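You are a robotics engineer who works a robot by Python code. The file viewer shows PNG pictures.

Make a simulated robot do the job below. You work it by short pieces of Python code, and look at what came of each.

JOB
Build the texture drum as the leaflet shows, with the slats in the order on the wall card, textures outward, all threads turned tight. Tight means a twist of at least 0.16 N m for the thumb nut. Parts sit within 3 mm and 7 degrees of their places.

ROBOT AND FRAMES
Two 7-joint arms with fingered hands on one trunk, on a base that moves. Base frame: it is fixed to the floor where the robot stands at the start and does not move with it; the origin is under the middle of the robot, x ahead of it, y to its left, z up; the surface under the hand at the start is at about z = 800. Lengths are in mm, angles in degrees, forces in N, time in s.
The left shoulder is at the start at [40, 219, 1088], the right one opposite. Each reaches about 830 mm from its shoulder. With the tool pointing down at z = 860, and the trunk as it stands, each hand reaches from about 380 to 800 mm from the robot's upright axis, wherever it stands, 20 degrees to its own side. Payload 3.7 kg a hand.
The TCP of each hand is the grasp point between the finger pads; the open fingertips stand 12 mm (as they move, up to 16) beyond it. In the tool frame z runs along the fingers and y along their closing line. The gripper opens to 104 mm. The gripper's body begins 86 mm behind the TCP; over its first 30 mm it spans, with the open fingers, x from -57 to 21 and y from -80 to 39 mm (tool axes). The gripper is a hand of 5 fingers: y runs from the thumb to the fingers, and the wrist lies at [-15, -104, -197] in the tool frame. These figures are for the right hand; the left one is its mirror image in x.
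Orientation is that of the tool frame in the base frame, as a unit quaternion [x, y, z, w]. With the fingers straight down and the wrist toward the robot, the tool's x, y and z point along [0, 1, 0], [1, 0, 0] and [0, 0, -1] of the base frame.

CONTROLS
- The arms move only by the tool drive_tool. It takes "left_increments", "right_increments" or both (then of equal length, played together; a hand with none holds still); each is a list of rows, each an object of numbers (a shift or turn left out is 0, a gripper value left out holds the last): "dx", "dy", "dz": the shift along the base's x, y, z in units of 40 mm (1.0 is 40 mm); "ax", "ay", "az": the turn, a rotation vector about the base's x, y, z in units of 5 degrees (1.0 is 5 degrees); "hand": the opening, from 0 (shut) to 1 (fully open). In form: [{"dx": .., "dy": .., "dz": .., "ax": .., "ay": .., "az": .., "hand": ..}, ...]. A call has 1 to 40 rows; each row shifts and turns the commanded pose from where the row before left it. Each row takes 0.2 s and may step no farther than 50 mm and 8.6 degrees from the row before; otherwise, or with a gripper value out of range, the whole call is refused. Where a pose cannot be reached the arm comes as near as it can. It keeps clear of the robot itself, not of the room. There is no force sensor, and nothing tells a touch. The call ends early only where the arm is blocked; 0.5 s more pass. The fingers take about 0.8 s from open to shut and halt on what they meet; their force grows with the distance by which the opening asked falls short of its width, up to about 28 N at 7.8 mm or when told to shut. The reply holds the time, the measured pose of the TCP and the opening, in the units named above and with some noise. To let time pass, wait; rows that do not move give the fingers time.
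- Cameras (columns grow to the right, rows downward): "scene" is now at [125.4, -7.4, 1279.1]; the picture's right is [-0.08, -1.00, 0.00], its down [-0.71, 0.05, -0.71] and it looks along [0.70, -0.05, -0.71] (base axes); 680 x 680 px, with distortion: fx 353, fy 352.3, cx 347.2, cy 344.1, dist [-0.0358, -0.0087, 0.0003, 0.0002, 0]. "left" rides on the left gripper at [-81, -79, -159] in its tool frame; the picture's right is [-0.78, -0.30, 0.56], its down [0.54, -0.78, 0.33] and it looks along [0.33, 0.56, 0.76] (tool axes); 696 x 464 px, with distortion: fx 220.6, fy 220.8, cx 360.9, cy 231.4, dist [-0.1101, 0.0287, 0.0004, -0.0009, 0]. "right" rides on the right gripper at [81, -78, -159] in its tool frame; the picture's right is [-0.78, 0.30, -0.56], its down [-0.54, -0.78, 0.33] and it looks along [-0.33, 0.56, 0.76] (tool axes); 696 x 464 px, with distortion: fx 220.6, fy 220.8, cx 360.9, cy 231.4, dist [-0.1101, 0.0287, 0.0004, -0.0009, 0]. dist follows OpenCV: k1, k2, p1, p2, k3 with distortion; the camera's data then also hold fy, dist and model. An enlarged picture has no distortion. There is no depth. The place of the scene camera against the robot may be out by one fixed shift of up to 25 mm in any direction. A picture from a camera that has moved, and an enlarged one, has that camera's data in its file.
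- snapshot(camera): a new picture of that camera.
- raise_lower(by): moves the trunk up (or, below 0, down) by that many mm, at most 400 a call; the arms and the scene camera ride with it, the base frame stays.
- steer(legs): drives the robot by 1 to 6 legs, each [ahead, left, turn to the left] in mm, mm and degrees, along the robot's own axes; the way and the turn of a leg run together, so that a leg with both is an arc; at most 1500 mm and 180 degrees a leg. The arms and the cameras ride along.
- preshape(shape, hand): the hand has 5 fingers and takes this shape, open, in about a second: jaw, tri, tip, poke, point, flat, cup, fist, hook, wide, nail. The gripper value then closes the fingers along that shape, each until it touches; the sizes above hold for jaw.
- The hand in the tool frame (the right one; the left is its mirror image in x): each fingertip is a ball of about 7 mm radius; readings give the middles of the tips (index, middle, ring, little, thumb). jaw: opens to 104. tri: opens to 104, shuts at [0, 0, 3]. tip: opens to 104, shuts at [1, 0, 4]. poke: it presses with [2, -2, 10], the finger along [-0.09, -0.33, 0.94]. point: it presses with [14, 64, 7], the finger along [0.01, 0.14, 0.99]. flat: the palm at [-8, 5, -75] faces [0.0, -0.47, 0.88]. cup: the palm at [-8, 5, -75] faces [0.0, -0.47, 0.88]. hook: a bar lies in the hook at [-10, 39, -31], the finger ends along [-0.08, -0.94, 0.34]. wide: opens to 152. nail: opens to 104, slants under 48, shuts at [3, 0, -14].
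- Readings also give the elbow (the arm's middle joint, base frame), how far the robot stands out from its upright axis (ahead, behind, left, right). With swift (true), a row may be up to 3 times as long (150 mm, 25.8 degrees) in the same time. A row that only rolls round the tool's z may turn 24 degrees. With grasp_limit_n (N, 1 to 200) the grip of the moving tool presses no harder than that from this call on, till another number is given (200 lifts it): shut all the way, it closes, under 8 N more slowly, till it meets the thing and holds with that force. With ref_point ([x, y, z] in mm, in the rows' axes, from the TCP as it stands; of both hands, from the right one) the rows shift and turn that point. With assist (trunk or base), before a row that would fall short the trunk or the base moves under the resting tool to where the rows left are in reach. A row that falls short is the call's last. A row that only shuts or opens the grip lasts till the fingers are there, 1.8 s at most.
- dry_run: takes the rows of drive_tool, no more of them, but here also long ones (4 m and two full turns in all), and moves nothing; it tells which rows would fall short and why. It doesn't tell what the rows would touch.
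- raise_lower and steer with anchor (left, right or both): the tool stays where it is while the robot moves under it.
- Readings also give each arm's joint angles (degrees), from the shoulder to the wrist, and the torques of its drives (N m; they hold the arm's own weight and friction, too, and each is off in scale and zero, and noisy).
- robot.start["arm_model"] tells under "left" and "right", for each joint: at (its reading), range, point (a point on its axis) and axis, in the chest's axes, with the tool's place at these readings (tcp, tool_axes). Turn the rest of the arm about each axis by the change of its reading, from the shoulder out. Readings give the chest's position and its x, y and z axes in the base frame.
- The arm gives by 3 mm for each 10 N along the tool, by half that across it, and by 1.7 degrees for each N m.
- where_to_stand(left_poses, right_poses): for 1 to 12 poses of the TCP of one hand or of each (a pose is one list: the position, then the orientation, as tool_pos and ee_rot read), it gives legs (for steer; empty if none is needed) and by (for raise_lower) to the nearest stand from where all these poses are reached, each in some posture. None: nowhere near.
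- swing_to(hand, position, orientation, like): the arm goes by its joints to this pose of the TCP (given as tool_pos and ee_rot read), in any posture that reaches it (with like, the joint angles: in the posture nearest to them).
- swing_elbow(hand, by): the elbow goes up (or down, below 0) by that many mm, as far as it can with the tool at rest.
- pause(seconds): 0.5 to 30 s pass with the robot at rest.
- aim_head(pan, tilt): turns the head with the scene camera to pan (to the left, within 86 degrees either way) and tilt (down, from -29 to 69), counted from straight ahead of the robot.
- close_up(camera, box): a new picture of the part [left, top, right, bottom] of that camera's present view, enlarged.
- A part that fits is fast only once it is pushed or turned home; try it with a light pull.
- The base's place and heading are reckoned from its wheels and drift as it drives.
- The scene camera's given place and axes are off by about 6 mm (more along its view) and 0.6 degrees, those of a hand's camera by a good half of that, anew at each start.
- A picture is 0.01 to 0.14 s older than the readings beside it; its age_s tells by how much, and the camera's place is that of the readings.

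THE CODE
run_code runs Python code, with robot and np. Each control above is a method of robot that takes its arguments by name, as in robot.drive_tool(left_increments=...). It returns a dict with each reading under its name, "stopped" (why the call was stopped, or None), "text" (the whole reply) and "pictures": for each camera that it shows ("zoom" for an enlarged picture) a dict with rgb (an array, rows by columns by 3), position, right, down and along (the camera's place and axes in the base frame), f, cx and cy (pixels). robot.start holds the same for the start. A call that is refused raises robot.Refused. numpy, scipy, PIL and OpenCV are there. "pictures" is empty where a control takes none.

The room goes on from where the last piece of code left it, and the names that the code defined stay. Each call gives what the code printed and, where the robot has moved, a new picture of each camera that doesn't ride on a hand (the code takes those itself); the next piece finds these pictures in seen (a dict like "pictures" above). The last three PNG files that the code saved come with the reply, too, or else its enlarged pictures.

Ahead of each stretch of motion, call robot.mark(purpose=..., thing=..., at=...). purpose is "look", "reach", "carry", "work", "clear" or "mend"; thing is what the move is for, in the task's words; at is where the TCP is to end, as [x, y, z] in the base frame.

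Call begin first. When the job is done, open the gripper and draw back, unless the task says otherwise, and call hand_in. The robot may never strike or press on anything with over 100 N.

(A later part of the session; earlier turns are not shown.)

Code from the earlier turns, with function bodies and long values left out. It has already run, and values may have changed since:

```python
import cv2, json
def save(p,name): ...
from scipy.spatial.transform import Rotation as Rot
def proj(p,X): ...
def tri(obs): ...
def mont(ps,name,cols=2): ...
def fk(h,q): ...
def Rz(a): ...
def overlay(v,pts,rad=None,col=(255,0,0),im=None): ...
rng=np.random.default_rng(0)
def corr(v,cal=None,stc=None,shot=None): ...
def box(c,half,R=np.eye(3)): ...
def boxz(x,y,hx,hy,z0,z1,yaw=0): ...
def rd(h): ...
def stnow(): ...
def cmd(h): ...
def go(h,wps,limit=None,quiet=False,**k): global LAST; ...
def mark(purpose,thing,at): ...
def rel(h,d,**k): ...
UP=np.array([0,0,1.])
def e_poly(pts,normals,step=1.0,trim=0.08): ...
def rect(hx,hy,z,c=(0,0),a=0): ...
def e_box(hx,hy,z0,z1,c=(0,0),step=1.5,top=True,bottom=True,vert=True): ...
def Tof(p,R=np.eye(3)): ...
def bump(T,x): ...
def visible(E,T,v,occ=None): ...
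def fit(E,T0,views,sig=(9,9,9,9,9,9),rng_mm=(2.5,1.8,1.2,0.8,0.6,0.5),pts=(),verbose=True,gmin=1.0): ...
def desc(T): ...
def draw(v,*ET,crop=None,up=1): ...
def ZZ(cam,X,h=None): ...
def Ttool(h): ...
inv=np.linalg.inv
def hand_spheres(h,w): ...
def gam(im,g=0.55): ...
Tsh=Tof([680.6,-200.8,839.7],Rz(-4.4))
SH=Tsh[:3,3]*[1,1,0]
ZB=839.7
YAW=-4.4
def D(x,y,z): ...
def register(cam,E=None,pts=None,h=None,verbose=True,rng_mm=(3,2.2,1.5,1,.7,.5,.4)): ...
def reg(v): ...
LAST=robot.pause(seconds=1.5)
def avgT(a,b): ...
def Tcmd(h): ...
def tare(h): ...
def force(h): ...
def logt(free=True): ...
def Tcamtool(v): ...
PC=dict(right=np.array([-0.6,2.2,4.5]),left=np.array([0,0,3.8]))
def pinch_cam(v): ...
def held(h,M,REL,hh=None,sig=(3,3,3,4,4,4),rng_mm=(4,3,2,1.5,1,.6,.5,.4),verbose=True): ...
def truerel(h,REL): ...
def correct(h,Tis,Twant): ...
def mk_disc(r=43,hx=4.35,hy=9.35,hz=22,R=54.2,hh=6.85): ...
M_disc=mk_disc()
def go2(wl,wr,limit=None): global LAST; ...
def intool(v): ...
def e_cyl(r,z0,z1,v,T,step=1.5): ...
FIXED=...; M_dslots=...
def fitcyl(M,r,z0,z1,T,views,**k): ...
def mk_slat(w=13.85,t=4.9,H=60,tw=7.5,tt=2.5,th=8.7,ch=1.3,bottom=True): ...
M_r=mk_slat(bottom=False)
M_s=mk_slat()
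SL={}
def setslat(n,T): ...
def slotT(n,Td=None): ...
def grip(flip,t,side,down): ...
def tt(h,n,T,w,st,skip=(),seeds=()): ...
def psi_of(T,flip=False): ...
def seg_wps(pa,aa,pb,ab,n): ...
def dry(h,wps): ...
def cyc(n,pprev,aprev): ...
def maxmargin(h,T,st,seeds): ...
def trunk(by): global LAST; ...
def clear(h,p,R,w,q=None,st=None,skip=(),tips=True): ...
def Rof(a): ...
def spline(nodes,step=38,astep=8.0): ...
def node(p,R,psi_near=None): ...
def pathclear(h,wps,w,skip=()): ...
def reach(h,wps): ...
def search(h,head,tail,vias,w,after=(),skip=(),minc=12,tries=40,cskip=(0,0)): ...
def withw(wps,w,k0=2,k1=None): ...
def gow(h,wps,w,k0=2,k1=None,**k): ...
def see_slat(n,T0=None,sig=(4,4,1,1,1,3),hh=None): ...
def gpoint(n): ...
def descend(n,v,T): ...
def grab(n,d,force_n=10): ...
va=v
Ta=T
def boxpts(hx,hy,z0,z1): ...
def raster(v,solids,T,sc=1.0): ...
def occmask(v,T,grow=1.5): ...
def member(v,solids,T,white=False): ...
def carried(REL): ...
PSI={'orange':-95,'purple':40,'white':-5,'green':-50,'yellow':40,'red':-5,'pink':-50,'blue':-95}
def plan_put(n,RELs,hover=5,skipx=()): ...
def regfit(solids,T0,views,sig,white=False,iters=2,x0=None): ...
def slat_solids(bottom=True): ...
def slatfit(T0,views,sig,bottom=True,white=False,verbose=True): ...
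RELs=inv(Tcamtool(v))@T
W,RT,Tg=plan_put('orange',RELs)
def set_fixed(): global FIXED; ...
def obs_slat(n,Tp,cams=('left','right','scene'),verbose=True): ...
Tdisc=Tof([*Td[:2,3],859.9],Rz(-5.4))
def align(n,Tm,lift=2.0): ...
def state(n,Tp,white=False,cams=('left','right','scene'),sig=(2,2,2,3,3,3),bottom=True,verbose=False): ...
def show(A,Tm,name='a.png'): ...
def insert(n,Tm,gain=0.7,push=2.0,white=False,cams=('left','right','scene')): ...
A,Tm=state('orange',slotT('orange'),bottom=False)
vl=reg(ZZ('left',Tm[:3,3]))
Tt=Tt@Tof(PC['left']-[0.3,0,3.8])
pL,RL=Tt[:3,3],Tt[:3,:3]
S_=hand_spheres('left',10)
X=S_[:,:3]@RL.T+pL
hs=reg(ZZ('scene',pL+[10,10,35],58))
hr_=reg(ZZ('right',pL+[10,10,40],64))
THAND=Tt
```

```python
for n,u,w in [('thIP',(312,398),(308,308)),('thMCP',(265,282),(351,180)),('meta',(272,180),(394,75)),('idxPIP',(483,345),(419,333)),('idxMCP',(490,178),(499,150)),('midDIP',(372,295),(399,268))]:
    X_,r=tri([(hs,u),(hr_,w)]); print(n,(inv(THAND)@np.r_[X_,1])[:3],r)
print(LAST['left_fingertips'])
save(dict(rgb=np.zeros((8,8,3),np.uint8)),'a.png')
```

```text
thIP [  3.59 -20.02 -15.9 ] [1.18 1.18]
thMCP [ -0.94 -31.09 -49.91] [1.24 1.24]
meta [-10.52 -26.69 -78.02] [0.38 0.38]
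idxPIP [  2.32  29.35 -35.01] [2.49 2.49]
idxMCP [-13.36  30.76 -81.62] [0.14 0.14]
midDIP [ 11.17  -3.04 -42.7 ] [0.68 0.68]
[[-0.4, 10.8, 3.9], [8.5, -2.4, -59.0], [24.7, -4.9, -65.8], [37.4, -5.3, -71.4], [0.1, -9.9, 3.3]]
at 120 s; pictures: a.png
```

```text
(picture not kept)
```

```python
def hand_spheres(h,w):
    y=w/2+7.5; k=min(w/104,1); nail=LAST[h+'_shape']=='nail' and w<80
    def seg(a,b,r,n=3): return [(*(np.array(a)+(np.array(b)-np.array(a))*t),r) for t in np.linspace(0,1,n)]
    if nail: zt=-12; pip=(5,38+14*k,-47); dip=(2,y+11,-24); ip=(3,-y-17,-21); mcp=(6,-38-12*k,-52)
    else: zt=3; pip=(2,28+14*k,-36); dip=(1,y+9-14*k,-12); ip=(-1+3*k,-y-9+9*k,-16-4*k); mcp=(2+6*k,-30-20*k,-50-4*k)
    S=[(0,y,zt,7),(0,-y,zt,7)]+seg(dip,pip,8.5)+seg(pip,(12,26,-80),10,4)+seg(ip,mcp,10,4)+seg((7,-29-18*k,-66),(10,-28-10*k,-95),14.5)
    S+=seg((-11,33,-29),(-10,6,-27),7.5)+seg((-10,6,-27),(-9,-3,-47),7.5)+seg((-28,29,-35),(-27,2,-37),7.5)+seg((-45,23,-45),(-41,0,-45),7.5)
    S+=seg((-11,33,-29),(-10,24,-80),9)+seg((-28,29,-35),(-28,20,-82),9)+seg((-45,23,-45),(-46,10,-88),9)
    for x in (5,-18,-42): S+=seg((x,16,-92),(x*0.7-5,-45,-128),16)
    S+=seg((-15,-62,-140),(-15,-104,-197),42)+[(81,-78,-159,25),(45,-85,-170,20)]
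    S=np.array(S,float)
    if h=='left': S[:,0]*=-1
    return S
_hs=hand_spheres
GR=dict(orange=(0,24,3,5.5),purple=(1,24,2.5,5.5),white=(1,25,2.5,6),green=(1,24,2.5,6),yellow=(0,24,2.5,6),red=(0,24,3,5.5),pink=(0,22,2.5,5.5),blue=(1,24,2.5,6))
def plan_pick(n,prev):
    G=grip(*GR[n]); TA=SL[n]@G; nA=node(TA[:3,3],TA[:3,:3],-180 if GR[n][0] else 0); n0=node(*cmd('left'),PSI[prev])
    out=(slotT(prev)[:3,:3]@[-1,0,0])[:2]
    head=[n0,n0+[0,0,42,0,0,0],n0+np.r_[out*14,85,0,0,0]]; tail=[nA+[0,0,75,0,0,0],nA+[0,0,35,0,0,0]]
    mid=(n0[3]+nA[3])/2
    vias=[[np.array([x,y,z,ps,-24,0])] for x in (440,480,540,600) for y in (20,90,160,220) for z in (950,985,1020) for ps in (mid,mid-25,mid-50,mid+25)]
    return search('left',head,tail,vias,24,after=[dict(p=TA[:3,3]),dict(p=TA[:3,3]+[0,0,85])],cskip=(2,0),minc=8),TA
setslat('orange',slotT('orange'))
W,TA=plan_pick('purple','orange')
print(clear('left',TA[:3,3],TA[:3,:3],25,skip=('s_purple','t_purple')))
TB=slotT('purple')@grip(*GR['purple']); print(clear('left',TB[:3,3],TB[:3,:3],20,skip=('s_purple','t_purple')))
if W is not None:
    mark('clear','orange slat',cmd('left')[0]+[0,0,60]); go('left',[dict(w=20,n=3)],limit=200,quiet=True); print(LAST['left_fingertips'])
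    mark('reach','purple slat',TA[:3,3]); gow('left',W,26,k0=3); logt()
    def see_slat(n,T0=None,sig=(3,3,1,1.2,1.2,2),hh=66):
        T0=SL[n] if T0 is None else T0
        v=ZZ('left',T0[:3,3]-[0,0,22],hh); T=slatfit(T0,[v],sig,False,n=='white'); return v,T
    v,T=see_slat('purple')
    vs=ZZ('scene',D(0,30,50))
    mont([draw(v,(M_r,T),crop=(T[:3,3]-[0,0,22],210),up=1.3),draw(vs,(M_s,slotT('orange')),crop=(D(0,30,50),210),up=1.2)],'a.png',2)
```

```text
path 17 rows via [[600.0, 20.0, 985.0, -138.0, -24.0, 0.0]] clear (20.1, 't_purple', 1, 14) tried 1
[(3.5, 't_blue', 24), (11.1, 's_blue', 18), (16.6, 't_white', 28), (17.6, 's_white', 28)]
[(6.1, 'shaft', 9), (6.4, 'spacer45', 9), (6.4, 'spacer90', 9), (7.4, 'thread', 9)]
[[0.4, 17.1, 3.6], [8.8, -4.9, -50.5], [24.5, -5.7, -58.6], [37.2, -7.1, -64.7], [-0.4, -18.2, 3.6]]
left at [435.76 309.78 908.4 ] psi,tilt,pitch [178.47 -23.41  -0.07] off cmd [-2.85  0.03 -0.94] [-0.14 -0.01  0.15] w 27.1 tips [-0.2, 20.2, 4.0] [0.1, -20.0, 3.1] q [88.8, 78.8, -117.9, 109.1, 82.0, -105.6, -140.9] z 1232.4
slat p [438.36 311.09 877.07] yaw -3.1 lean x -1.4 y -0.8 foot [440.05 312.04 808.4 ]
at 127 s; pictures: scene, a.png
```

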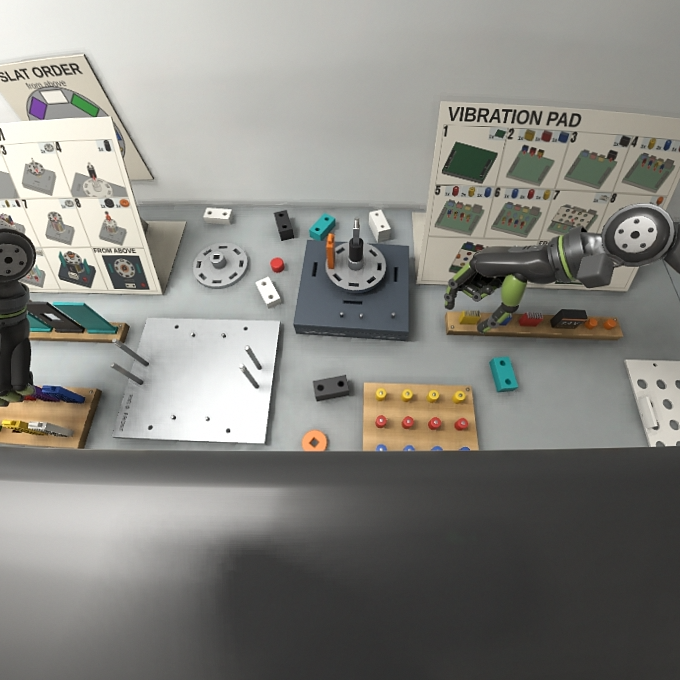

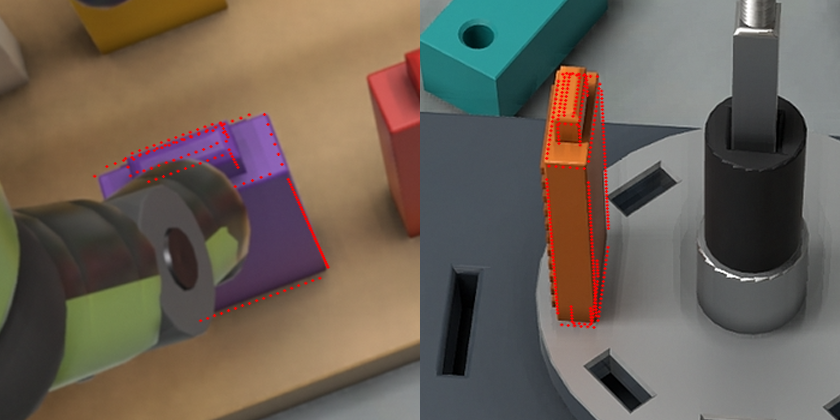

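```python
def pick_and_carry(n,v,T,hover=6,cams=('left','right','scene')):
    global RELs,RT,Tg,A,Tm,va,Ta,vh_,Th_
    va,Ta,d=descend(n,v,T)
    if np.abs(d[:2]).max()>3.5: print('too far off'); mont([draw(va,(M_r,Ta))],'a.png',1); return False
    grab(n,d); mark('carry',n+' slat',(slotT(n)@grip(*GR[n]))[:3,3])
    go('left',[rel('left',[0,0,12],step=4),rel('left',[0,0,30],step=18)],quiet=True); print('F',force('left'),'w',LAST['left_width'])
    R0_=inv(Tcamtool(va))@Tof(Ta[:3,3]-d,Ta[:3,:3])
    vh_=ZZ('left',(Ttool('left')@R0_)[:3,3]-[0,0,25],62); Th_=slatfit(Tcamtool(vh_)@R0_,[vh_],(2.5,2.5,1.5,4,4,4),True,n=='white'); RELs=inv(Tcamtool(vh_))@Th_; print(R0_[:3,3],RELs[:3,3])
    mont([draw(va,(M_r,Ta),crop=(Ta[:3,3]-[0,0,22],180),up=1.2),draw(vh_,(M_s,Th_),crop=(Th_[:3,3]-[0,0,22],180),up=1.2)],'a.png',2)
    if not(5<LAST['left_width']<14) or np.linalg.norm(R0_[:3,3]-RELs[:3,3])>4.5: print('odd grip'); return False
    W,RT,Tg=plan_put(n,RELs,hover)
    if W is None: return False
    if not go('left',W): return False
    logt(); A,Tm=state(n,Tcmd('left')@RT,n=='white',cams,verbose=True); e=inv(slotT(n))@Tcamtool(A[0])@RELs; print('own camera foot',(e@[0,0,-68.7,1])[:3]+[0,0,68.7])
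    show(A,Tm,'b.png'); return True
pick_and_carry('purple',v,T)
```

```text
d [  3.93  -3.38 -32.17]
slat p [437.78 312.6  877.95] yaw -2.7 lean x -2.0 y -0.9 foot [440.2  313.69 809.3 ]
left to go [-0.39  1.44 -1.86]
F [ 0.13 -0.06 -0.67]
left at [439.86 306.18 875.6 ] psi,tilt,pitch [178.49 -23.49  -0.15] off cmd [-2.28 -1.62 -2.21] [-0.06  0.07  0.17] w 14.7 tips [-0.7, 10.0, 2.3] [-0.6, -11.0, 1.8] q [84.3, 75.0, -118.9, 105.5, 81.5, -100.4, -139.9] z 1232.4
F [-0.56  1.24 -1.92] w 14.5
slat p [418.84 308.07 914.03] yaw -11.6 lean x -28.4 y -6.1 foot [452.93 315.37 854.84]
[-4.11  0.65 -0.04] [-1.51 20.65 -8.81]
odd grip
at 131 s; pictures: scene, a.png
```

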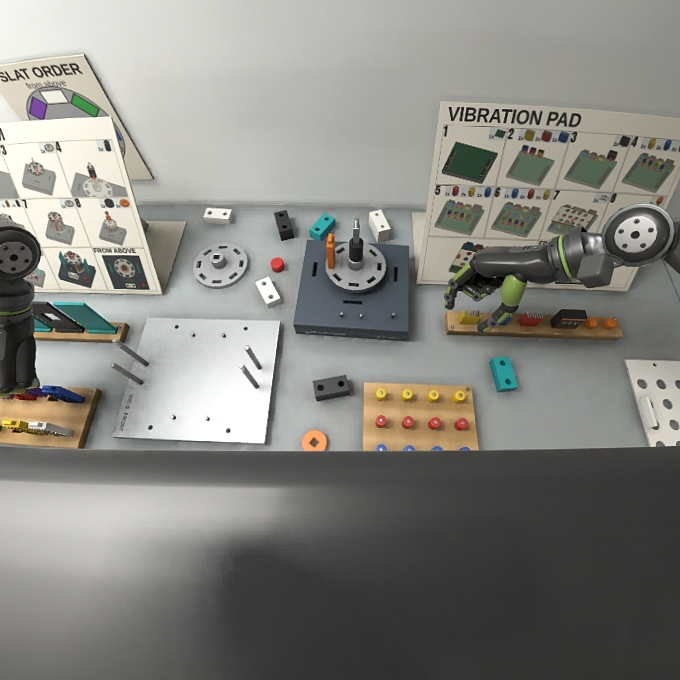

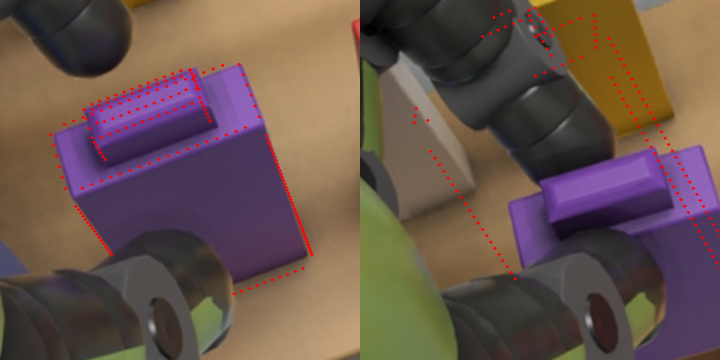

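```python
def member(v,solids,T,white=False):
    im=cv2.GaussianBlur(v['rgb'].astype(np.float32),(0,0),0.7); hsv=cv2.cvtColor(im/255,cv2.COLOR_RGB2HSV); Hh,Ss,Vv=hsv[...,0],hsv[...,1],hsv[...,2]
    m=raster(v,solids,T); occ=occmask(v,T,0.0); occ2=occmask(v,T,6); ppm=v['f']/np.linalg.norm(T[:3,3]-v['position']); k=lambda r:cv2.getStructuringElement(cv2.MORPH_ELLIPSE,(2*int(r*ppm)+1,)*2)
    ins=(cv2.erode(m,k(1.5))>200); sg=lambda x:1/(1+np.exp(-np.clip(x,-30,30)))
    dh=lambda h:np.abs((Hh-h+180)%360-180)
    if white:
        a=sg((0.2-Ss)/0.02)*sg((Vv-0.36)/0.02)
    else:
        h0,tol,s0=HUE[CUR]; s=ins&(dh(h0)<tol*1.8)&(Ss>s0*0.9)
        if s.sum()>50: h0=h0+np.median((Hh[s]-h0+180)%360-180); s0=min(s0+0.1,0.72*np.median(Ss[s])) if CUR not in('orange','yellow') else 0.8*np.median(Ss[s])
        a=sg((tol-dh(h0))/(tol*0.15))*sg((Ss-s0)/0.025)*sg((Vv-0.07)/0.01)
    hand=np.maximum(sg((0.36-Vv)/0.03)*sg((0.42-Ss)/0.04),sg((22-dh(80))/3)*sg((Ss-0.2)/0.03))
    neutral=np.maximum((occ2>0)*hand,(occ>0)*0.7)
    if white: a=a*(occ==0)
    return a-(1-a)*(1-neutral)-0.01
HUE=dict(orange=(22,9,.55),purple=(275,22,.3),green=(125,25,.35),pink=(342,18,.25),blue=(218,20,.45),yellow=(50,9,.55),red=(0,12,.5),teal=(180,18,.45))
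CUR='purple'
Ta2=slatfit(SL['purple'],[va],(3,3,1,1.2,1.2,2),False)
R0_=inv(Tcamtool(va))@Tof(Ta2[:3,3]-[-0.39,1.44,-1.86],Ta2[:3,:3])
Th_=slatfit(Tcamtool(vh_)@R0_,[vh_],(2.5,2.5,1.5,4,4,4)); RELs=inv(Tcamtool(vh_))@Th_; print(R0_[:3,3],RELs[:3,3])
def pm(v,T,white=False): return np.repeat((127+127*member(corr(v),slat_solids(),T,white)).clip(0,255).astype(np.uint8)[40:420,170:550,None],3,2)
mont([draw(va,(M_r,Ta2),crop=(Ta2[:3,3]-[0,0,22],190),up=1.3),draw(vh_,(M_s,Th_),crop=(Th_[:3,3]-[0,0,22],190),up=1.3),pm(vh_,Th_)],'a.png',3)
```

```text
slat p [437.22 312.91 876.52] yaw -1.8 lean x 0.3 y 0.2 foot [436.88 312.66 807.82]
slat p [439.5  314.91 905.82] yaw -5.9 lean x 0.6 y 1.1 foot [438.82 313.61 837.13]
[-3.81  1.22  1.39] [-4.99  0.15  1.6 ]
at 131 s; pictures: a.png
```

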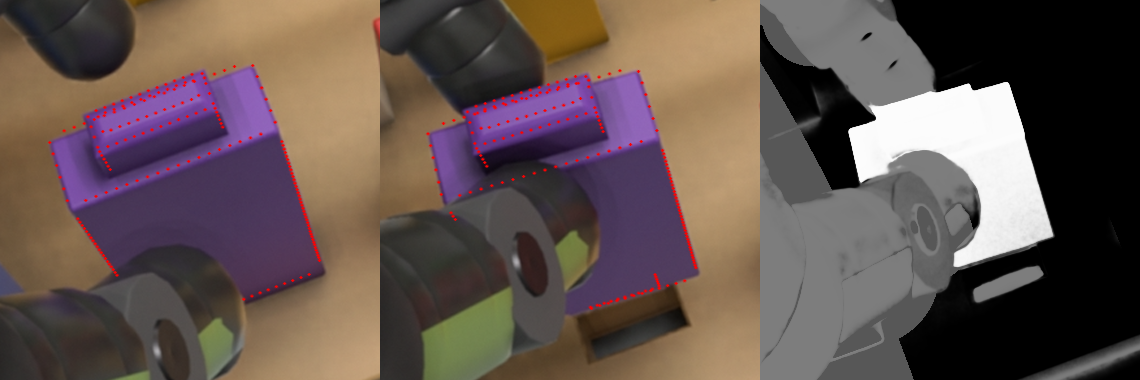

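```python
def carry(n,hover=6,cams=('left','right','scene')):
    global RT,Tg,A,Tm,CUR
    CUR=n; W,RT,Tg=plan_put(n,RELs,hover)
    if W is None or not go('left',W): return False
    logt(); A,Tm=state(n,Tcmd('left')@RT,n=='white',cams,verbose=True); e=inv(slotT(n))@Tcamtool(A[0])@RELs; print('own camera foot',(e@[0,0,-68.7,1])[:3]+[0,0,68.7])
    show(A,Tm,'b.png'); return True
carry('purple')
```

```text
path 31 rows via [[540.0, 160.0, 990.0, -94.0, -24.0, 0.0]] clear (13.0, 't_blue', 53, 0) tried 1
left at [ 706.97 -170.1   932.3 ] psi,tilt,pitch [ 43.79 -24.4    0.39] off cmd [-3.67 -0.93 -1.41] [ 0.09  0.07 -0.31] w 9.6 tips [-1.9, 9.7, 2.6] [-0.6, -11.0, 1.8] q [87.4, 16.3, -110.1, 103.6, 40.5, -84.8, 150.6] z 1229.0
reg left 5 shift at target [ 1.68  0.01 -0.76] rot [0.1  0.   0.12]
reg right 5 shift at target [-0.24 -0.37 -1.46] rot [-0.03  0.32  0.23]
reg scene 5 shift at target [-0.66 -0.2  -1.22] rot [-0.15  0.01 -0.04]
purple top off [ 2.48 -1.73 11.08] foot off [ 2.8  -3.68 11.11] rot [-1.64 -0.17  6.48]
own camera foot [ 1.42 -1.48 12.65]
at 138 s; pictures: scene, b.png
```

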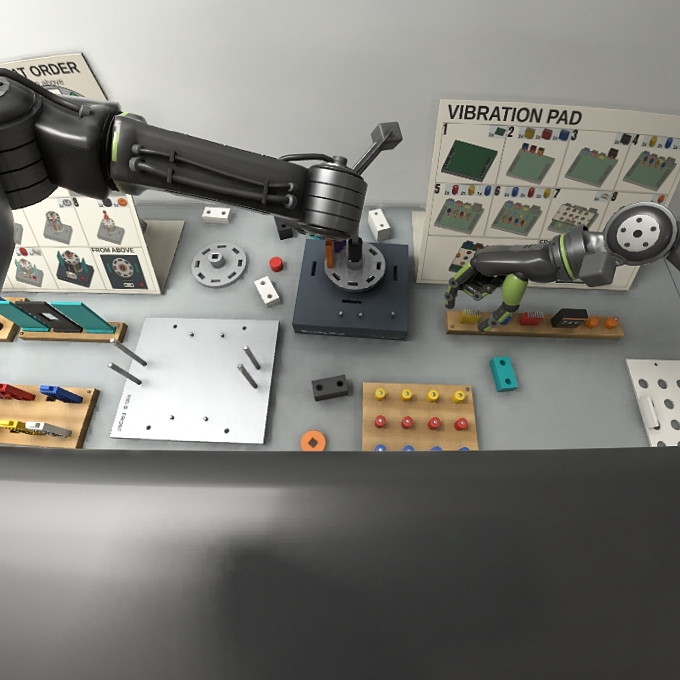

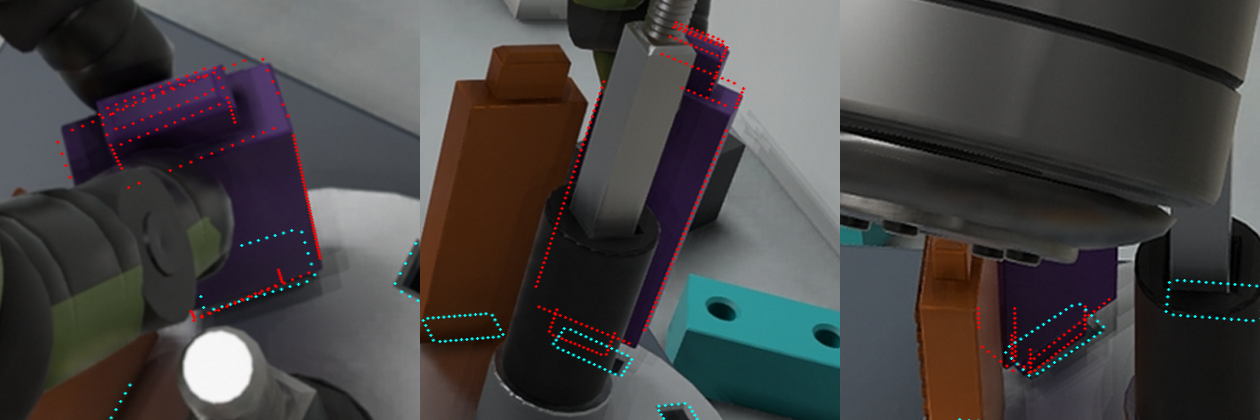

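```python
PLACED={'orange':slotT('orange')}
def cylpts(r,z0,z1,n=20): a=np.arange(n)*2*np.pi/n; return np.array([[r*np.cos(t),r*np.sin(t),z] for t in a for z in (z0,z1)])
def scene_solids():
    L=[(cylpts(14.6,20,42.3),Tsh),(cylpts(12.6,42,80.5),Tsh),(boxpts(5.6,5.6,80,115.5),Tsh),(cylpts(4.5,115,135.5),Tsh)]
    for n,T in PLACED.items():
        if n!=CUR: L+=[(boxpts(5.8,14.4,-60,0.4)+[-0.5,0,0],T),(boxpts(2.9,7.9,0,9.1),T)]
    return L
def occluders(hands=('left','right')):
    out=[]
    for h in hands:
        p,R=rd(h); S=hand_spheres(h,LAST[h+'_width']); out.append(np.c_[S[:,:3]@R.T+p,S[:,3]])
        st=stnow(); pts=(fk(h,np.array(LAST[h+'_joint angles']))[2]+[2,2,0])@Rz(st[2]).T+[st[0],st[1],st[3]]
        out.append(np.array([np.r_[pts[i]+(pts[j]-pts[i])*t,r] for i,j,r in ((3,5,50),(5,6,48)) for t in np.linspace(0,1,6)]))
    return np.vstack(out)
def occmask(v,T,grow=1.5):
    H,W=v['rgb'].shape[:2]; m=np.zeros((H,W),np.uint8); occ=v.get('occ')
    if occ is None: return m
    dT=np.linalg.norm(T[:3,3]-v['position'])
    for c in occ:
        d=(c[:3]-v['position'])@v['along']; L=np.linalg.norm(c[:3]-v['position'])
        if d<40 or L>dT+6 or (c[3]>30 and L<200): continue
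        u=proj(v,c[:3])
        if np.abs(u).max()<5000: cv2.circle(m,(int(u[0]),int(u[1])),int(v['f']*(c[3]+grow*(1+c[3]/25))/d*np.sqrt(L/d)),255,-1)
    return m
def frontmask(v,T):
    m=np.zeros(v['rgb'].shape[:2],np.uint8); o=v['position']; dT=np.linalg.norm((T[:3,3]-o)[:2])
    if np.linalg.norm((T[:3,3]-SH)[:2])>160: return m
    for S,Ts in scene_solids():
        if np.linalg.norm((Ts[:3,3]-o)[:2])<dT-3: m=np.maximum(m,raster(v,[S],Ts))
    return m
_member=member
def member(v,solids,T,white=False):
    p=_member(v,solids,T,white); f=frontmask(v,T)>100
    if white: p[f]=0
    else: p[f&(p<0)]=0
    o=occmask(v,T,0.0)>0; p[o&(p<0)]*=0.2
    return p
A,Tm=state('purple',Tcmd('left')@RT)
show(A,Tm,'b.png')
```

```text
purple top off [ 1.79 -1.92 10.  ] foot off [ 3.24 -4.38 10.06] rot [-2.1  -1.12  4.76]
at 138 s; pictures: b.png
```

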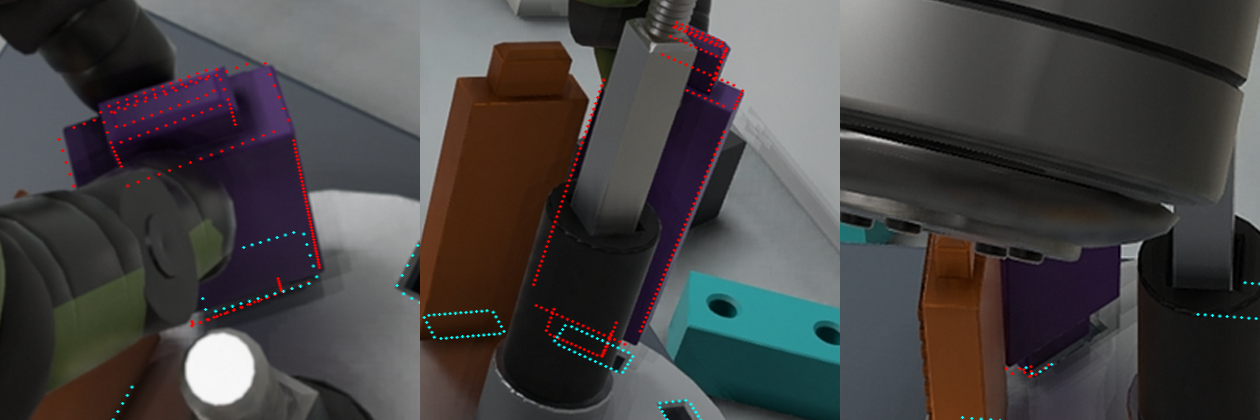

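```python
def hidden(X,o,boxes):
    hid=np.zeros(len(X),bool)
    for c,hf,Rb_ in boxes:
        a=(X-c)@Rb_; d=(o-X)@Rb_; d=np.where(np.abs(d)<1e-9,1e-9,d); t1=(-hf-a)/d; t2=(hf-a)/d
        tn=np.minimum(t1,t2).max(1); tf=np.maximum(t1,t2).min(1); L=np.linalg.norm(d,axis=1)
        hid|=(tn<tf)&(tn*L>0.6)&(tn<1)
    return hid
HELD=[]
def blockers():
    B=[boxz(*SH[:2],13.8,5.8,ZB+20,ZB+42,YAW+a) for a in (0,45,90,135)]+[boxz(*SH[:2],12,5,ZB+42,ZB+80,YAW+a) for a in (0,45,90,135)]+[boxz(*SH[:2],4.9,4.9,ZB+80,ZB+115,YAW)]
    B+=[boxz(*SH[:2],52.5,14,ZB+10.5,ZB+19.5,YAW+a) for a in range(0,180,30)]
    for T in list(PLACED.values())+HELD: B+=[box(T[:3,3]-30*T[:3,2],(6.8,15,30.5),T[:3,:3]),box(T[:3,3]-30*T[:3,2],(3.2,8.2,39),T[:3,:3])]
    return B+MORE
MORE=[]
_visible=visible
def visible(E,T,v,occ=None):
    ok=_visible(E,T,v,occ)
    if USEBLK: ok&=~hidden(E[:,:3]@T[:3,:3].T+T[:3,3],v['position'],BLK)
    return ok
USEBLK=False; _register=register
def register(cam,**k):
    global USEBLK,BLK
    BLK=blockers(); USEBLK=True
    try: return _register(cam,**k)
    finally: USEBLK=False
def occluders(hands=('left','right')):
    out=[]
    for h in hands:
        p,R=rd(h); S=hand_spheres(h,LAST[h+'_width']); out.append(np.c_[S[:,:3]@R.T+p,S[:,3]])
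        st=stnow(); pts=(fk(h,np.array(LAST[h+'_joint angles']))[2]+[2,2,0])@Rz(st[2]).T+[st[0],st[1],st[3]]
        out.append(np.array([np.r_[pts[i]+(pts[j]-pts[i])*t,r] for i,j,r in ((3,5,40),(5,6,39)) for t in np.linspace(0,1,6)]))
    return np.vstack(out)
HELD=[Tcmd('left')@RT]
A=obs_slat('purple',HELD[0]); T0=Tcamtool(A[0])@RELs
def rep(n,T):
    e=inv(slotT(n))@T; print(n,'top',e[:3,3],'foot',(e@[0,0,-68.7,1])[:3]+[0,0,68.7],'rot',Rot.from_matrix(e[:3,:3]).as_rotvec(degrees=True))
rep('purple',T0)
Ts_=[slatfit(T0,[v],(1.5,1.5,1.5,2,2,3),verbose=False) for v in A]
for t in Ts_: rep('purple',t)
for v in A: v['occ']=None
mont([draw(dict(v,rgb=gam(v['rgb'],.65)),(M_s,t),(FIXED,np.eye(4)@Tsh),crop=(t[:3,3]-[0,0,36],230),up=u) for v,t,u in zip(A,Ts_,(1.3,1.3,1.8))],'b.png',3)
```

```text
reg left 5 shift at target [ 1.68  0.02 -0.78] rot [0.1  0.01 0.12]
reg right 5 shift at target [-0.24 -0.35 -1.48] rot [-0.03  0.33  0.24]
reg scene 5 shift at target [-0.66 -0.2  -1.22] rot [-0.15  0.   -0.05]
purple top [ 1.62 -1.23 12.63] foot [ 1.42 -1.49 12.63] rot [-0.22  0.17 -0.03]
purple top [ 2.36 -1.31 12.11] foot [ 2.16 -3.63 12.15] rot [-1.93  0.16 -0.55]
purple top [ 2.89 -2.23 10.63] foot [ 1.78 -4.83 10.69] rot [-2.17  0.93  0.22]
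purple top [ 2.11 -2.25 11.5 ] foot [ 3.2  -4.56 11.55] rot [-1.94 -0.89  1.05]
at 138 s; pictures: b.png
```

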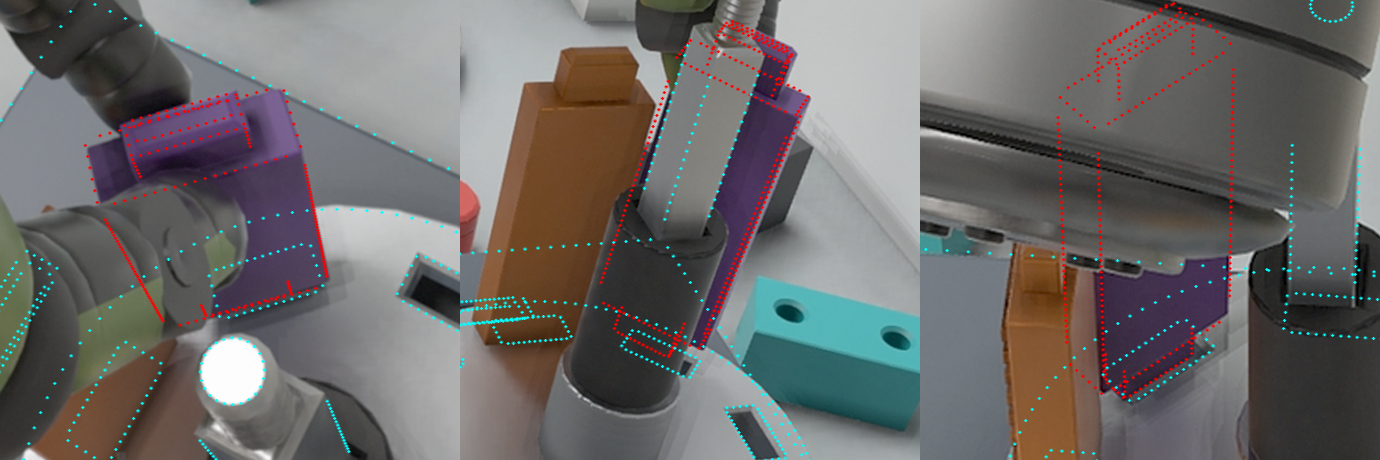

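```python
def state(n,Tp,white=False,cams=('left','right','scene'),bottom=True,verbose=False):
    global HELD,RELs
    HELD=[Tp]; A=obs_slat(n,Tp,cams,verbose); HELD=[]
    T0=Tcamtool(A[0])@RELs
    T1=slatfit(T0,A[:1],(1.5,1.5,1.2,2.5,2.5,2.5),bottom,white,verbose=False); rep(n+' own',T1)
    Tm=slatfit(T1,A,(.8,.8,.8,.8,.8,.7),bottom,white,verbose=False); rep2=rep(n,Tm); return A,Tm
def rep(n,T):
    e=inv(slotT(n.split()[0]))@T; print(n,'top',e[:3,3],'foot',(e@[0,0,-68.7,1])[:3]+[0,0,68.7],'rot',Rot.from_matrix(e[:3,:3]).as_rotvec(degrees=True))
def show(A,Tm,name='a.png'):
    ups=dict(left=1.3,right=1.2,scene=1.5); mont([draw(dict(v,occ=None,rgb=gam(v['rgb'],.75)),(M_s,Tm),(M_dslots,Tdisc),crop=(Tm[:3,3]-[0,0,32],190),up=ups[v['cam']]) for v in A],name,3)
def nudge(n,Tm,gain=0.8):
    p,R,hgt,e=align(n,Tm); c=cmd('left')[0]; p=np.r_[c[:2]+gain*(p-c)[:2],p[2]]; go('left',[dict(p=p,R=R,n=2)],quiet=True)
RELs=inv(Tcamtool(A[0]))@Ts_[0]
Tm=avgT(Ts_[0],avgT(Ts_[1],Ts_[2]))
mark('work','purple slat',(slotT('purple')@grip(*GR['purple']))[:3,3])
nudge('purple',Tm,0.9); A,Tm=state('purple',Tg)
if align('purple',Tm)[3]<2.3: A,Tm=insert('purple',Tm)
show(A,Tm)
```

```text
purple own top [-0.85  0.24 11.85] foot [-1.06  0.6  11.85] rot [ 0.3   0.18 -0.87]
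purple top [-1.25 -0.64 10.36] foot [-0.62 -0.6  10.36] rot [ 0.04 -0.52 -1.03]
left at [ 709.87 -170.7   921.1 ] psi,tilt,pitch [ 44.91 -26.81   0.01] off cmd [-2.99 -0.82 -0.14] [-0.14 -0.3  -0.17] w 9.6 tips [-1.9, 9.7, 2.6] [-0.6, -11.0, 1.8] q [85.2, 16.3, -110.6, 102.8, 36.7, -84.4, 153.5] z 1229.0
F [-1.78  0.74  4.25]
purple own top [-0.17  1.27  1.02] foot [1.12 0.43 1.04] rot [-0.71 -1.07  0.98]
purple top [-0.29  0.51  0.12] foot [ 0.97 -0.42  0.14] rot [-0.78 -1.04  1.63]
at 140 s; pictures: scene, a.png
```

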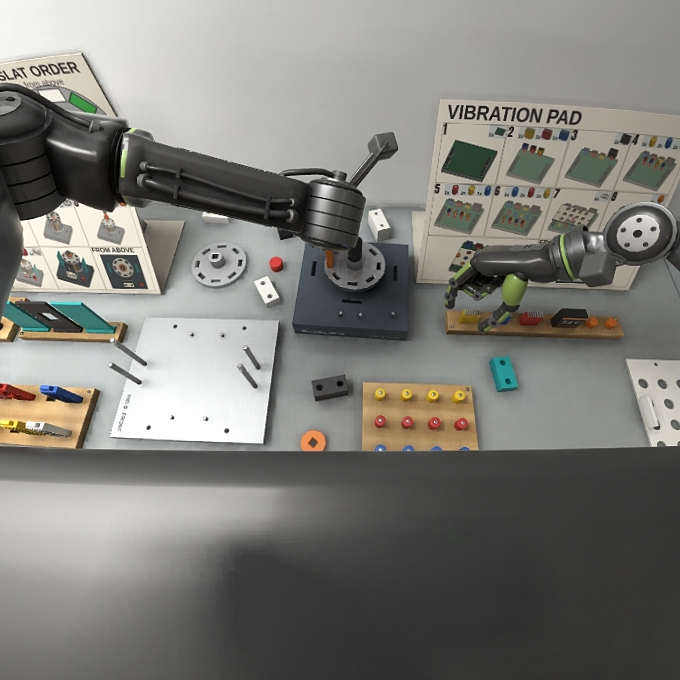

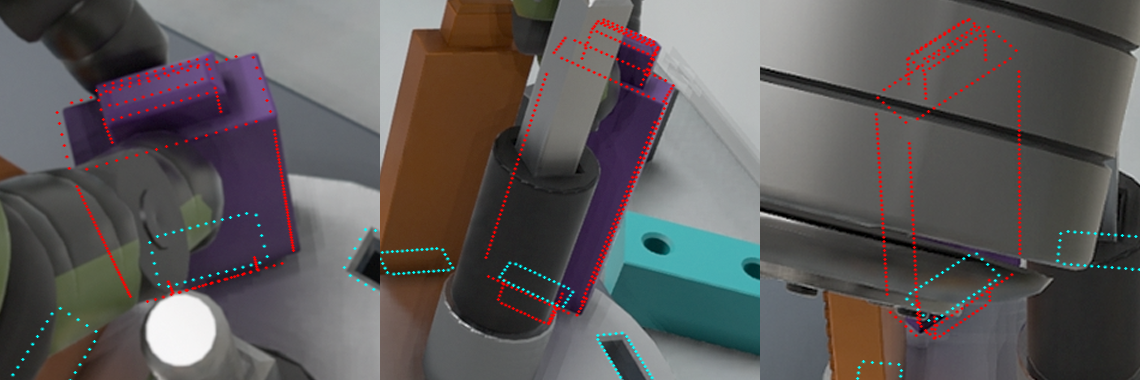

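```python
def next_pick(n,prev):
    global CUR,v,T,TA
    PLACED[prev]=slotT(prev); setslat(prev,slotT(prev)); CUR=n
    W,TA=plan_pick(n,prev)
    if W is None: return False
    mark('clear',prev+' slat',cmd('left')[0]+[0,0,60]); go('left',[dict(w=20,n=3)],limit=200,quiet=True)
    mark('reach',n+' slat',TA[:3,3])
    if not gow('left',W,26,k0=3): return False
    logt(); v,T=see_slat(n)
    vs=ZZ('scene',D(0,0,50)); register('scene',verbose=False); vs=reg(vs); vs['occ']=None
    mont([draw(v,(M_r,T),crop=(T[:3,3]-[0,0,22],190),up=1.2),draw(vs,*[(e_poly(rect(1.2,6.2,8.7),[UP],1.2),t) for t in PLACED.values()],crop=(D(0,0,60),190),up=0.9)],'a.png',2); return True
next_pick('white','purple')
```

```text
path 31 rows via [[600.0, 20.0, 985.0, -94.0, -24.0, 0.0]] clear (19.8, 't_white', 1, 28) tried 1
left at [377.48 268.16 908.6 ] psi,tilt,pitch [177.57 -24.6    0.21] off cmd [-3.44  0.8  -0.72] [-0.12 -0.02 -0.19] w 26.9 tips [0.4, 20.6, 4.3] [-0.4, -21.3, 3.2] q [81.7, 83.2, -114.5, 124.9, 79.9, -106.4, -128.1] z 1232.5
slat p [357.18 268.29 879.98] yaw -6.5 lean x -5.3 y -4.3 foot [363.59 273.5  811.78]
at 149 s; pictures: scene, a.png
```

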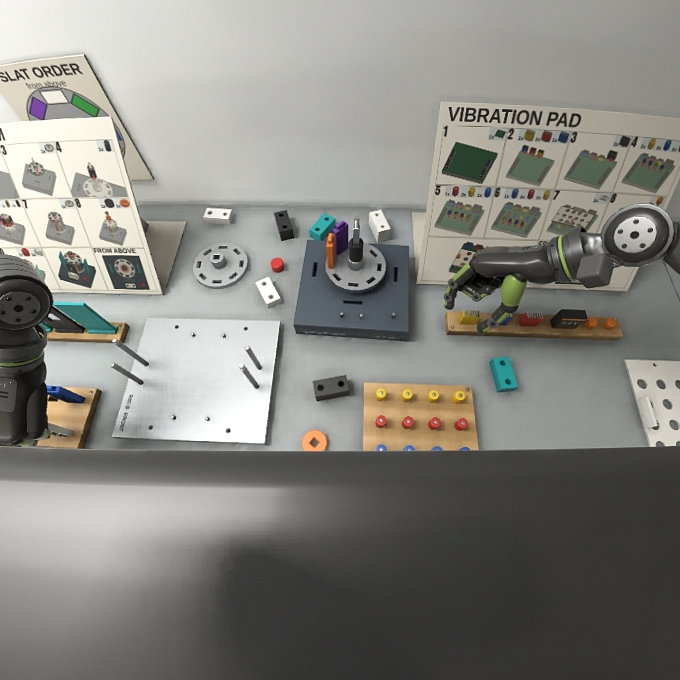

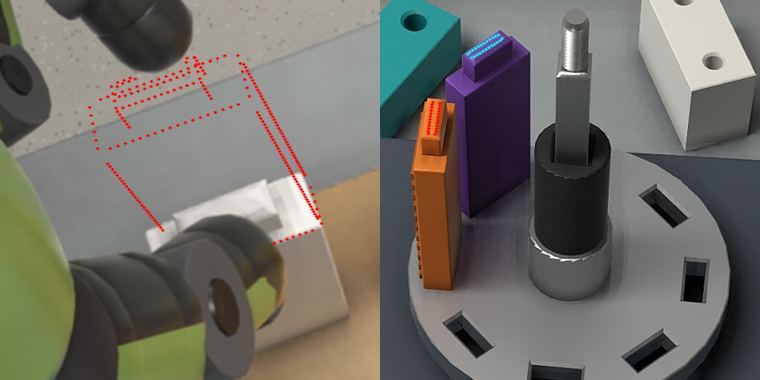

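```python
def edgescore(E,T,views):
    s=0; E=np.array(E)
    for v in views:
        if '_g' not in v:
            g=cv2.GaussianBlur(np.sqrt(v['rgb'].astype(np.float32))*12,(0,0),1.3); v['_g']=(cv2.Sobel(g,cv2.CV_32F,1,0)/8,cv2.Sobel(g,cv2.CV_32F,0,1)/8)
        e=E[visible(E,T,v)]
        if len(e)<3: continue
        X=e[:,:3]@T[:3,:3].T+T[:3,3]; u=proj(v,X); t=proj(v,X+0.1*e[:,3:6]@T[:3,:3].T)-u; L=np.linalg.norm(t,axis=1); t/=L[:,None]
        i,j=np.round(u[:,1]).astype(int),np.round(u[:,0]).astype(int); gn=np.linalg.norm(v['_g'][0][i,j]*-t[:,1:2]+v['_g'][1][i,j]*t[:,0:1],axis=1)
        s+=(np.tanh(gn/2.0)*L/L.max()).sum()
    return s
def msfit(E,T0,views,sig,n=14,spread=(1.5,1.5,.7,1.2,1.2,1.5),verbose=True,rng_mm=(2,1.3,.8,.5)):
    views=[dict(corr(v)) for v in views]; best_=None
    for k in range(n):
        Ts=T0 if k==0 else bump(T0,rng.normal(size=6)*np.minimum(spread,np.array(sig)))
        T=fit(E,Ts,views,sig=sig,rng_mm=rng_mm,verbose=False); x=np.r_[T[:3,3]-T0[:3,3],Rot.from_matrix(T[:3,:3]@T0[:3,:3].T).as_rotvec(degrees=True)]
        s=edgescore(E,T,views)-1.0*((x/np.array(sig))**2).sum()
        if best_ is None or s>best_[0]: best_=(s,T)
    if verbose: print('msfit',desc(best_[1]),round(best_[0],1))
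    return best_[1]
M_w=e_box(4.85,13.8,-60,0,step=1.2)+e_box(2.5,7.5,0.3,7.4,step=1.0,bottom=False)
M_wb=M_w+e_box(2.5,7.5,-67.4,-60,step=1.2,top=False)
_slatfit=slatfit
def slatfit(T0,views,sig,bottom=True,white=False,verbose=True):
    if not white: return _slatfit(T0,views,sig,bottom,False,verbose)
    global USEBLK,BLK
    BLK=blockers(); USEBLK=True
    try: return msfit(M_wb if bottom else M_w,T0,views,sig,verbose=verbose)
    finally: USEBLK=False
v,T=see_slat('white')
mont([draw(v,(M_w,T),crop=(T[:3,3]-[0,0,22],190),up=1.4)],'a.png',1)
```

```text
msfit p [380.66 270.88 877.33] yaw -2.0 lean x 0.0 y 0.1 100.7
at 149 s; pictures: a.png
```

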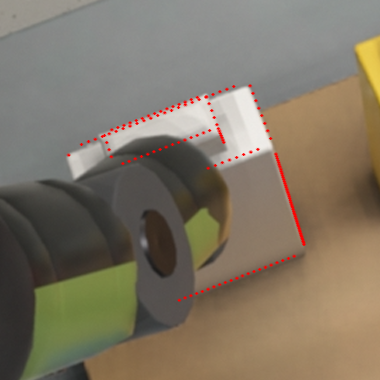

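```python
def pick(n,v,T):
    global RELs,va,Ta,vh_,Th_,CUR
    CUR=n; va,Ta,d=descend(n,v,T)
    if np.abs(d[:2]).max()>3.5: print('too far off'); mont([draw(va,(M_r,Ta))],'a.png',1); return False
    grab(n,d); mark('carry',n+' slat',(slotT(n)@grip(*GR[n]))[:3,3])
    go('left',[rel('left',[0,0,12],step=4),rel('left',[0,0,30],step=18)],quiet=True); print('F',force('left'),'w',LAST['left_width'])
    R0_=inv(Tcamtool(va))@Tof(Ta[:3,3]-d,Ta[:3,:3])
    vh_=ZZ('left',(Ttool('left')@R0_)[:3,3]-[0,0,25],62); Th_=slatfit(Tcamtool(vh_)@R0_,[vh_],(2,2,1.3,3,3,2.5),True,n=='white'); RELs=inv(Tcamtool(vh_))@Th_; print(R0_[:3,3],RELs[:3,3])
    mont([draw(va,(M_r,Ta),crop=(Ta[:3,3]-[0,0,22],160),up=1.1),draw(vh_,(M_s,Th_),crop=(Th_[:3,3]-[0,0,22],160),up=1.1)],'a.png',2)
    f=np.array(LAST['left_fingertips']); gap=f[0,1]-f[4,1]
    if not(17<gap<25) or np.linalg.norm(R0_[:3,3]-RELs[:3,3])>4.5: print('odd grip'); return False
    return True
if pick('white',v,T): carry('white')
```

```text
d [  4.16  -2.68 -33.27]
msfit p [381.08 269.96 878.41] yaw -1.7 lean x -0.2 y 0.1 113.4
left to go [ 1.13  2.47 -0.65]
F [-0.02 -0.12 -0.09]
left at [381.78 265.76 876.9 ] psi,tilt,pitch [177.57 -24.6    0.21] off cmd [-4.43 -1.39 -1.  ] [-0.12 -0.02 -0.19] w 16.5 tips [-1.5, 9.8, 2.1] [-0.5, -12.5, 1.0] q [77.6, 78.9, -115.9, 120.5, 78.1, -101.1, -127.4] z 1232.5
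F [ 0.19 -0.46  0.36] w 15.5
msfit p [384.4  271.32 907.33] yaw -3.3 lean x -0.9 y 1.4 117.5
[-4.48  0.53 -0.3 ] [-5.33 -0.46  0.72]
path 25 rows via [[480.0, 160.0, 990.0, -118.0, -25.0, 0.0]] clear (8.7, 'postsL', 56, 6) tried 1
left at [ 721.68 -200.69  932.1 ] psi,tilt,pitch [ -4.31 -25.81  -0.66] off cmd [-3.42 -0.68 -0.57] [0.09 0.14 0.01] w 14.1 tips [-0.9, 10.9, 2.2] [-0.8, -11.9, 1.5] q [90.7, 26.2, -115.0, 98.4, 40.3, -37.4, 108.0] z 1229.8
reg left 5 shift at target [-0.75 -0.56 -1.6 ] rot [0.09 0.13 0.16]
reg right 5 shift at target [-0.46 -0.87 -1.  ] rot [0.03 0.05 0.52]
reg scene 5 shift at target [-0.77 -0.25 -0.79] rot [-0.13  0.07  0.05]
white own top [ 2.24  0.87 11.04] foot [ 2.42  0.48 11.04] rot [-0.33 -0.15  1.39]
white top [ 1.04  0.55 10.63] foot [ 0.95  0.33 10.63] rot [-0.18  0.08  3.42]
own camera foot [ 1.89  0.41 12.08]
at 159 s; pictures: scene, a.png, b.png
```

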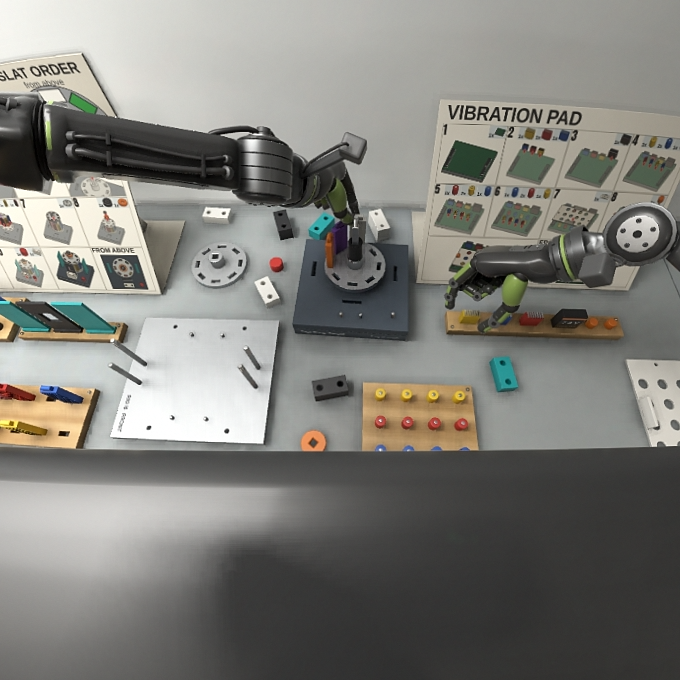

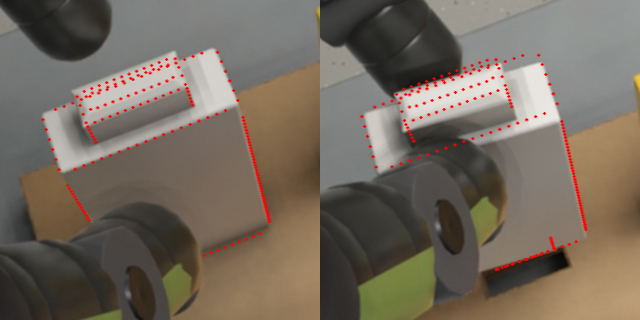

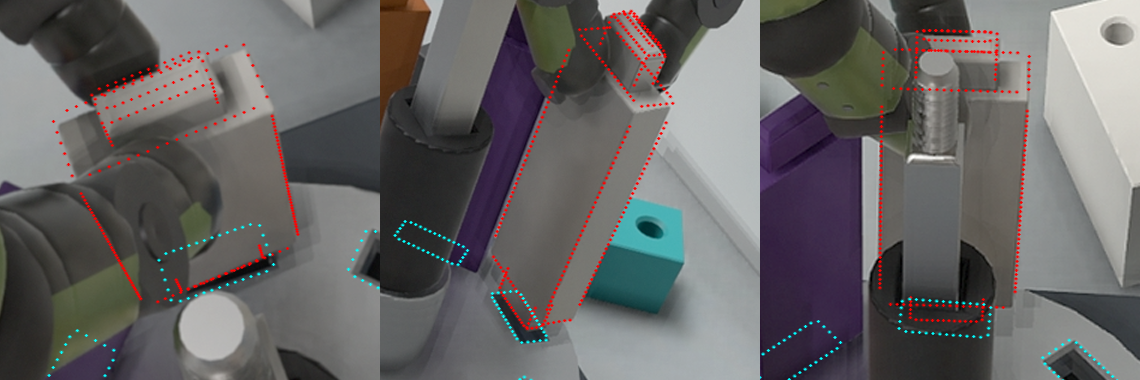

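```python
mark('work','white slat',(slotT('white')@grip(*GR['white']))[:3,3])
Tm=slotT('white')@Tof([2.1,0.6,10.6],Rot.from_rotvec([-0.2,0,2.3],degrees=True).as_matrix())
A,Tm=insert('white',Tm,0.8,white=True); show(A,Tm)
```

```text
left at [ 725.68 -201.29  920.8 ] psi,tilt,pitch [ -6.56 -26.16  -0.7 ] off cmd [-1.3  -1.47  0.75] [-0.07  0.12  0.06] w 13.1 tips [-0.9, 10.9, 2.2] [-1.3, -11.4, 1.9] q [89.5, 26.0, -115.6, 95.8, 40.9, -33.6, 105.0] z 1229.4
F [-1.58  2.26  5.57]
white own top [0.01 0.62 2.5 ] foot [0.17 0.9  2.5 ] rot [ 0.23 -0.13 -3.15]
white top [-1.69  0.41  0.68] foot [0.34 1.02 0.71] rot [ 0.51 -1.7  -0.19]
at 161 s; pictures: scene, a.png
```

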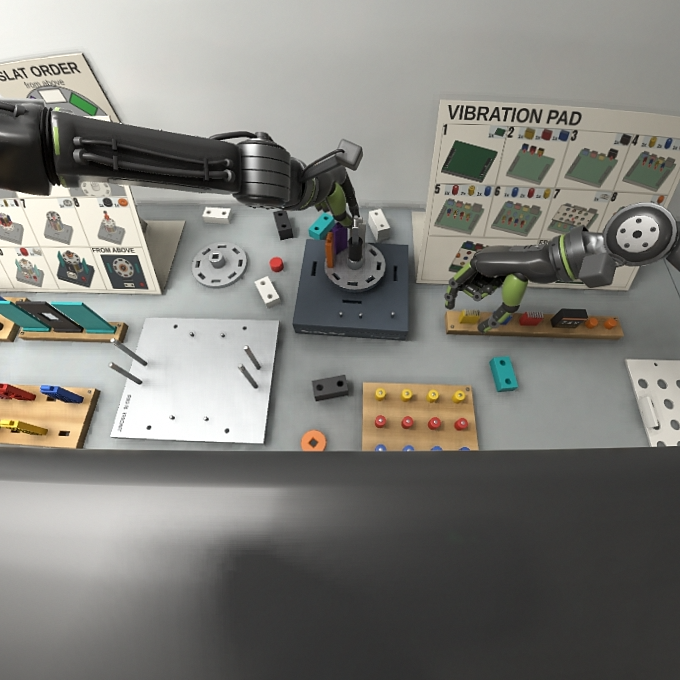

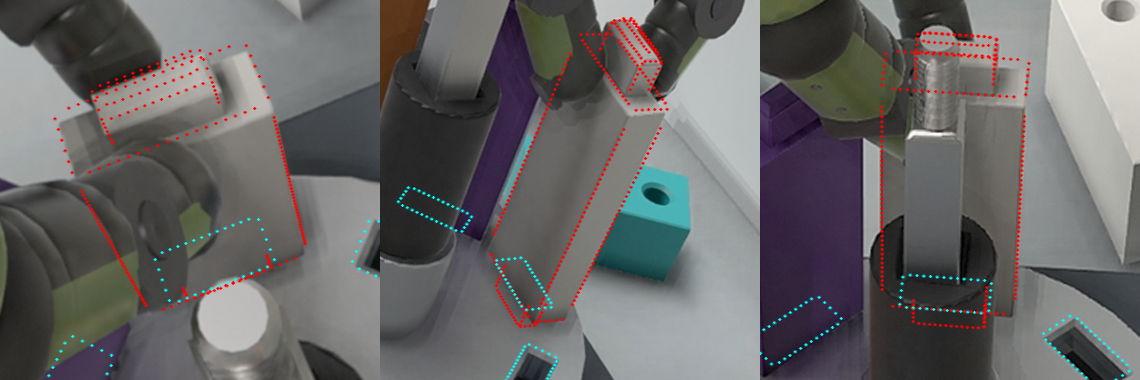

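```python
next_pick('green','white')
```

```text
path 25 rows via [[600.0, 20.0, 985.0, -95.0, -24.0, 0.0]] clear (19.6, 't_green', 1, 22) tried 1
left at [383.32 399.66 909.  ] psi,tilt,pitch [177.61 -23.24  -0.74] off cmd [-1.02  1.65 -1.53] [0.01 0.31 0.06] w 22.9 tips [0.3, 20.0, 3.8] [1.0, -19.5, 3.0] q [75.8, 93.2, -104.7, 106.0, 71.6, -104.2, -158.7] z 1228.8
slat p [386.65 401.59 877.27] yaw -1.6 lean x 3.7 y 2.4 foot [382.16 398.73 808.77]
at 168 s; pictures: scene, a.png
```

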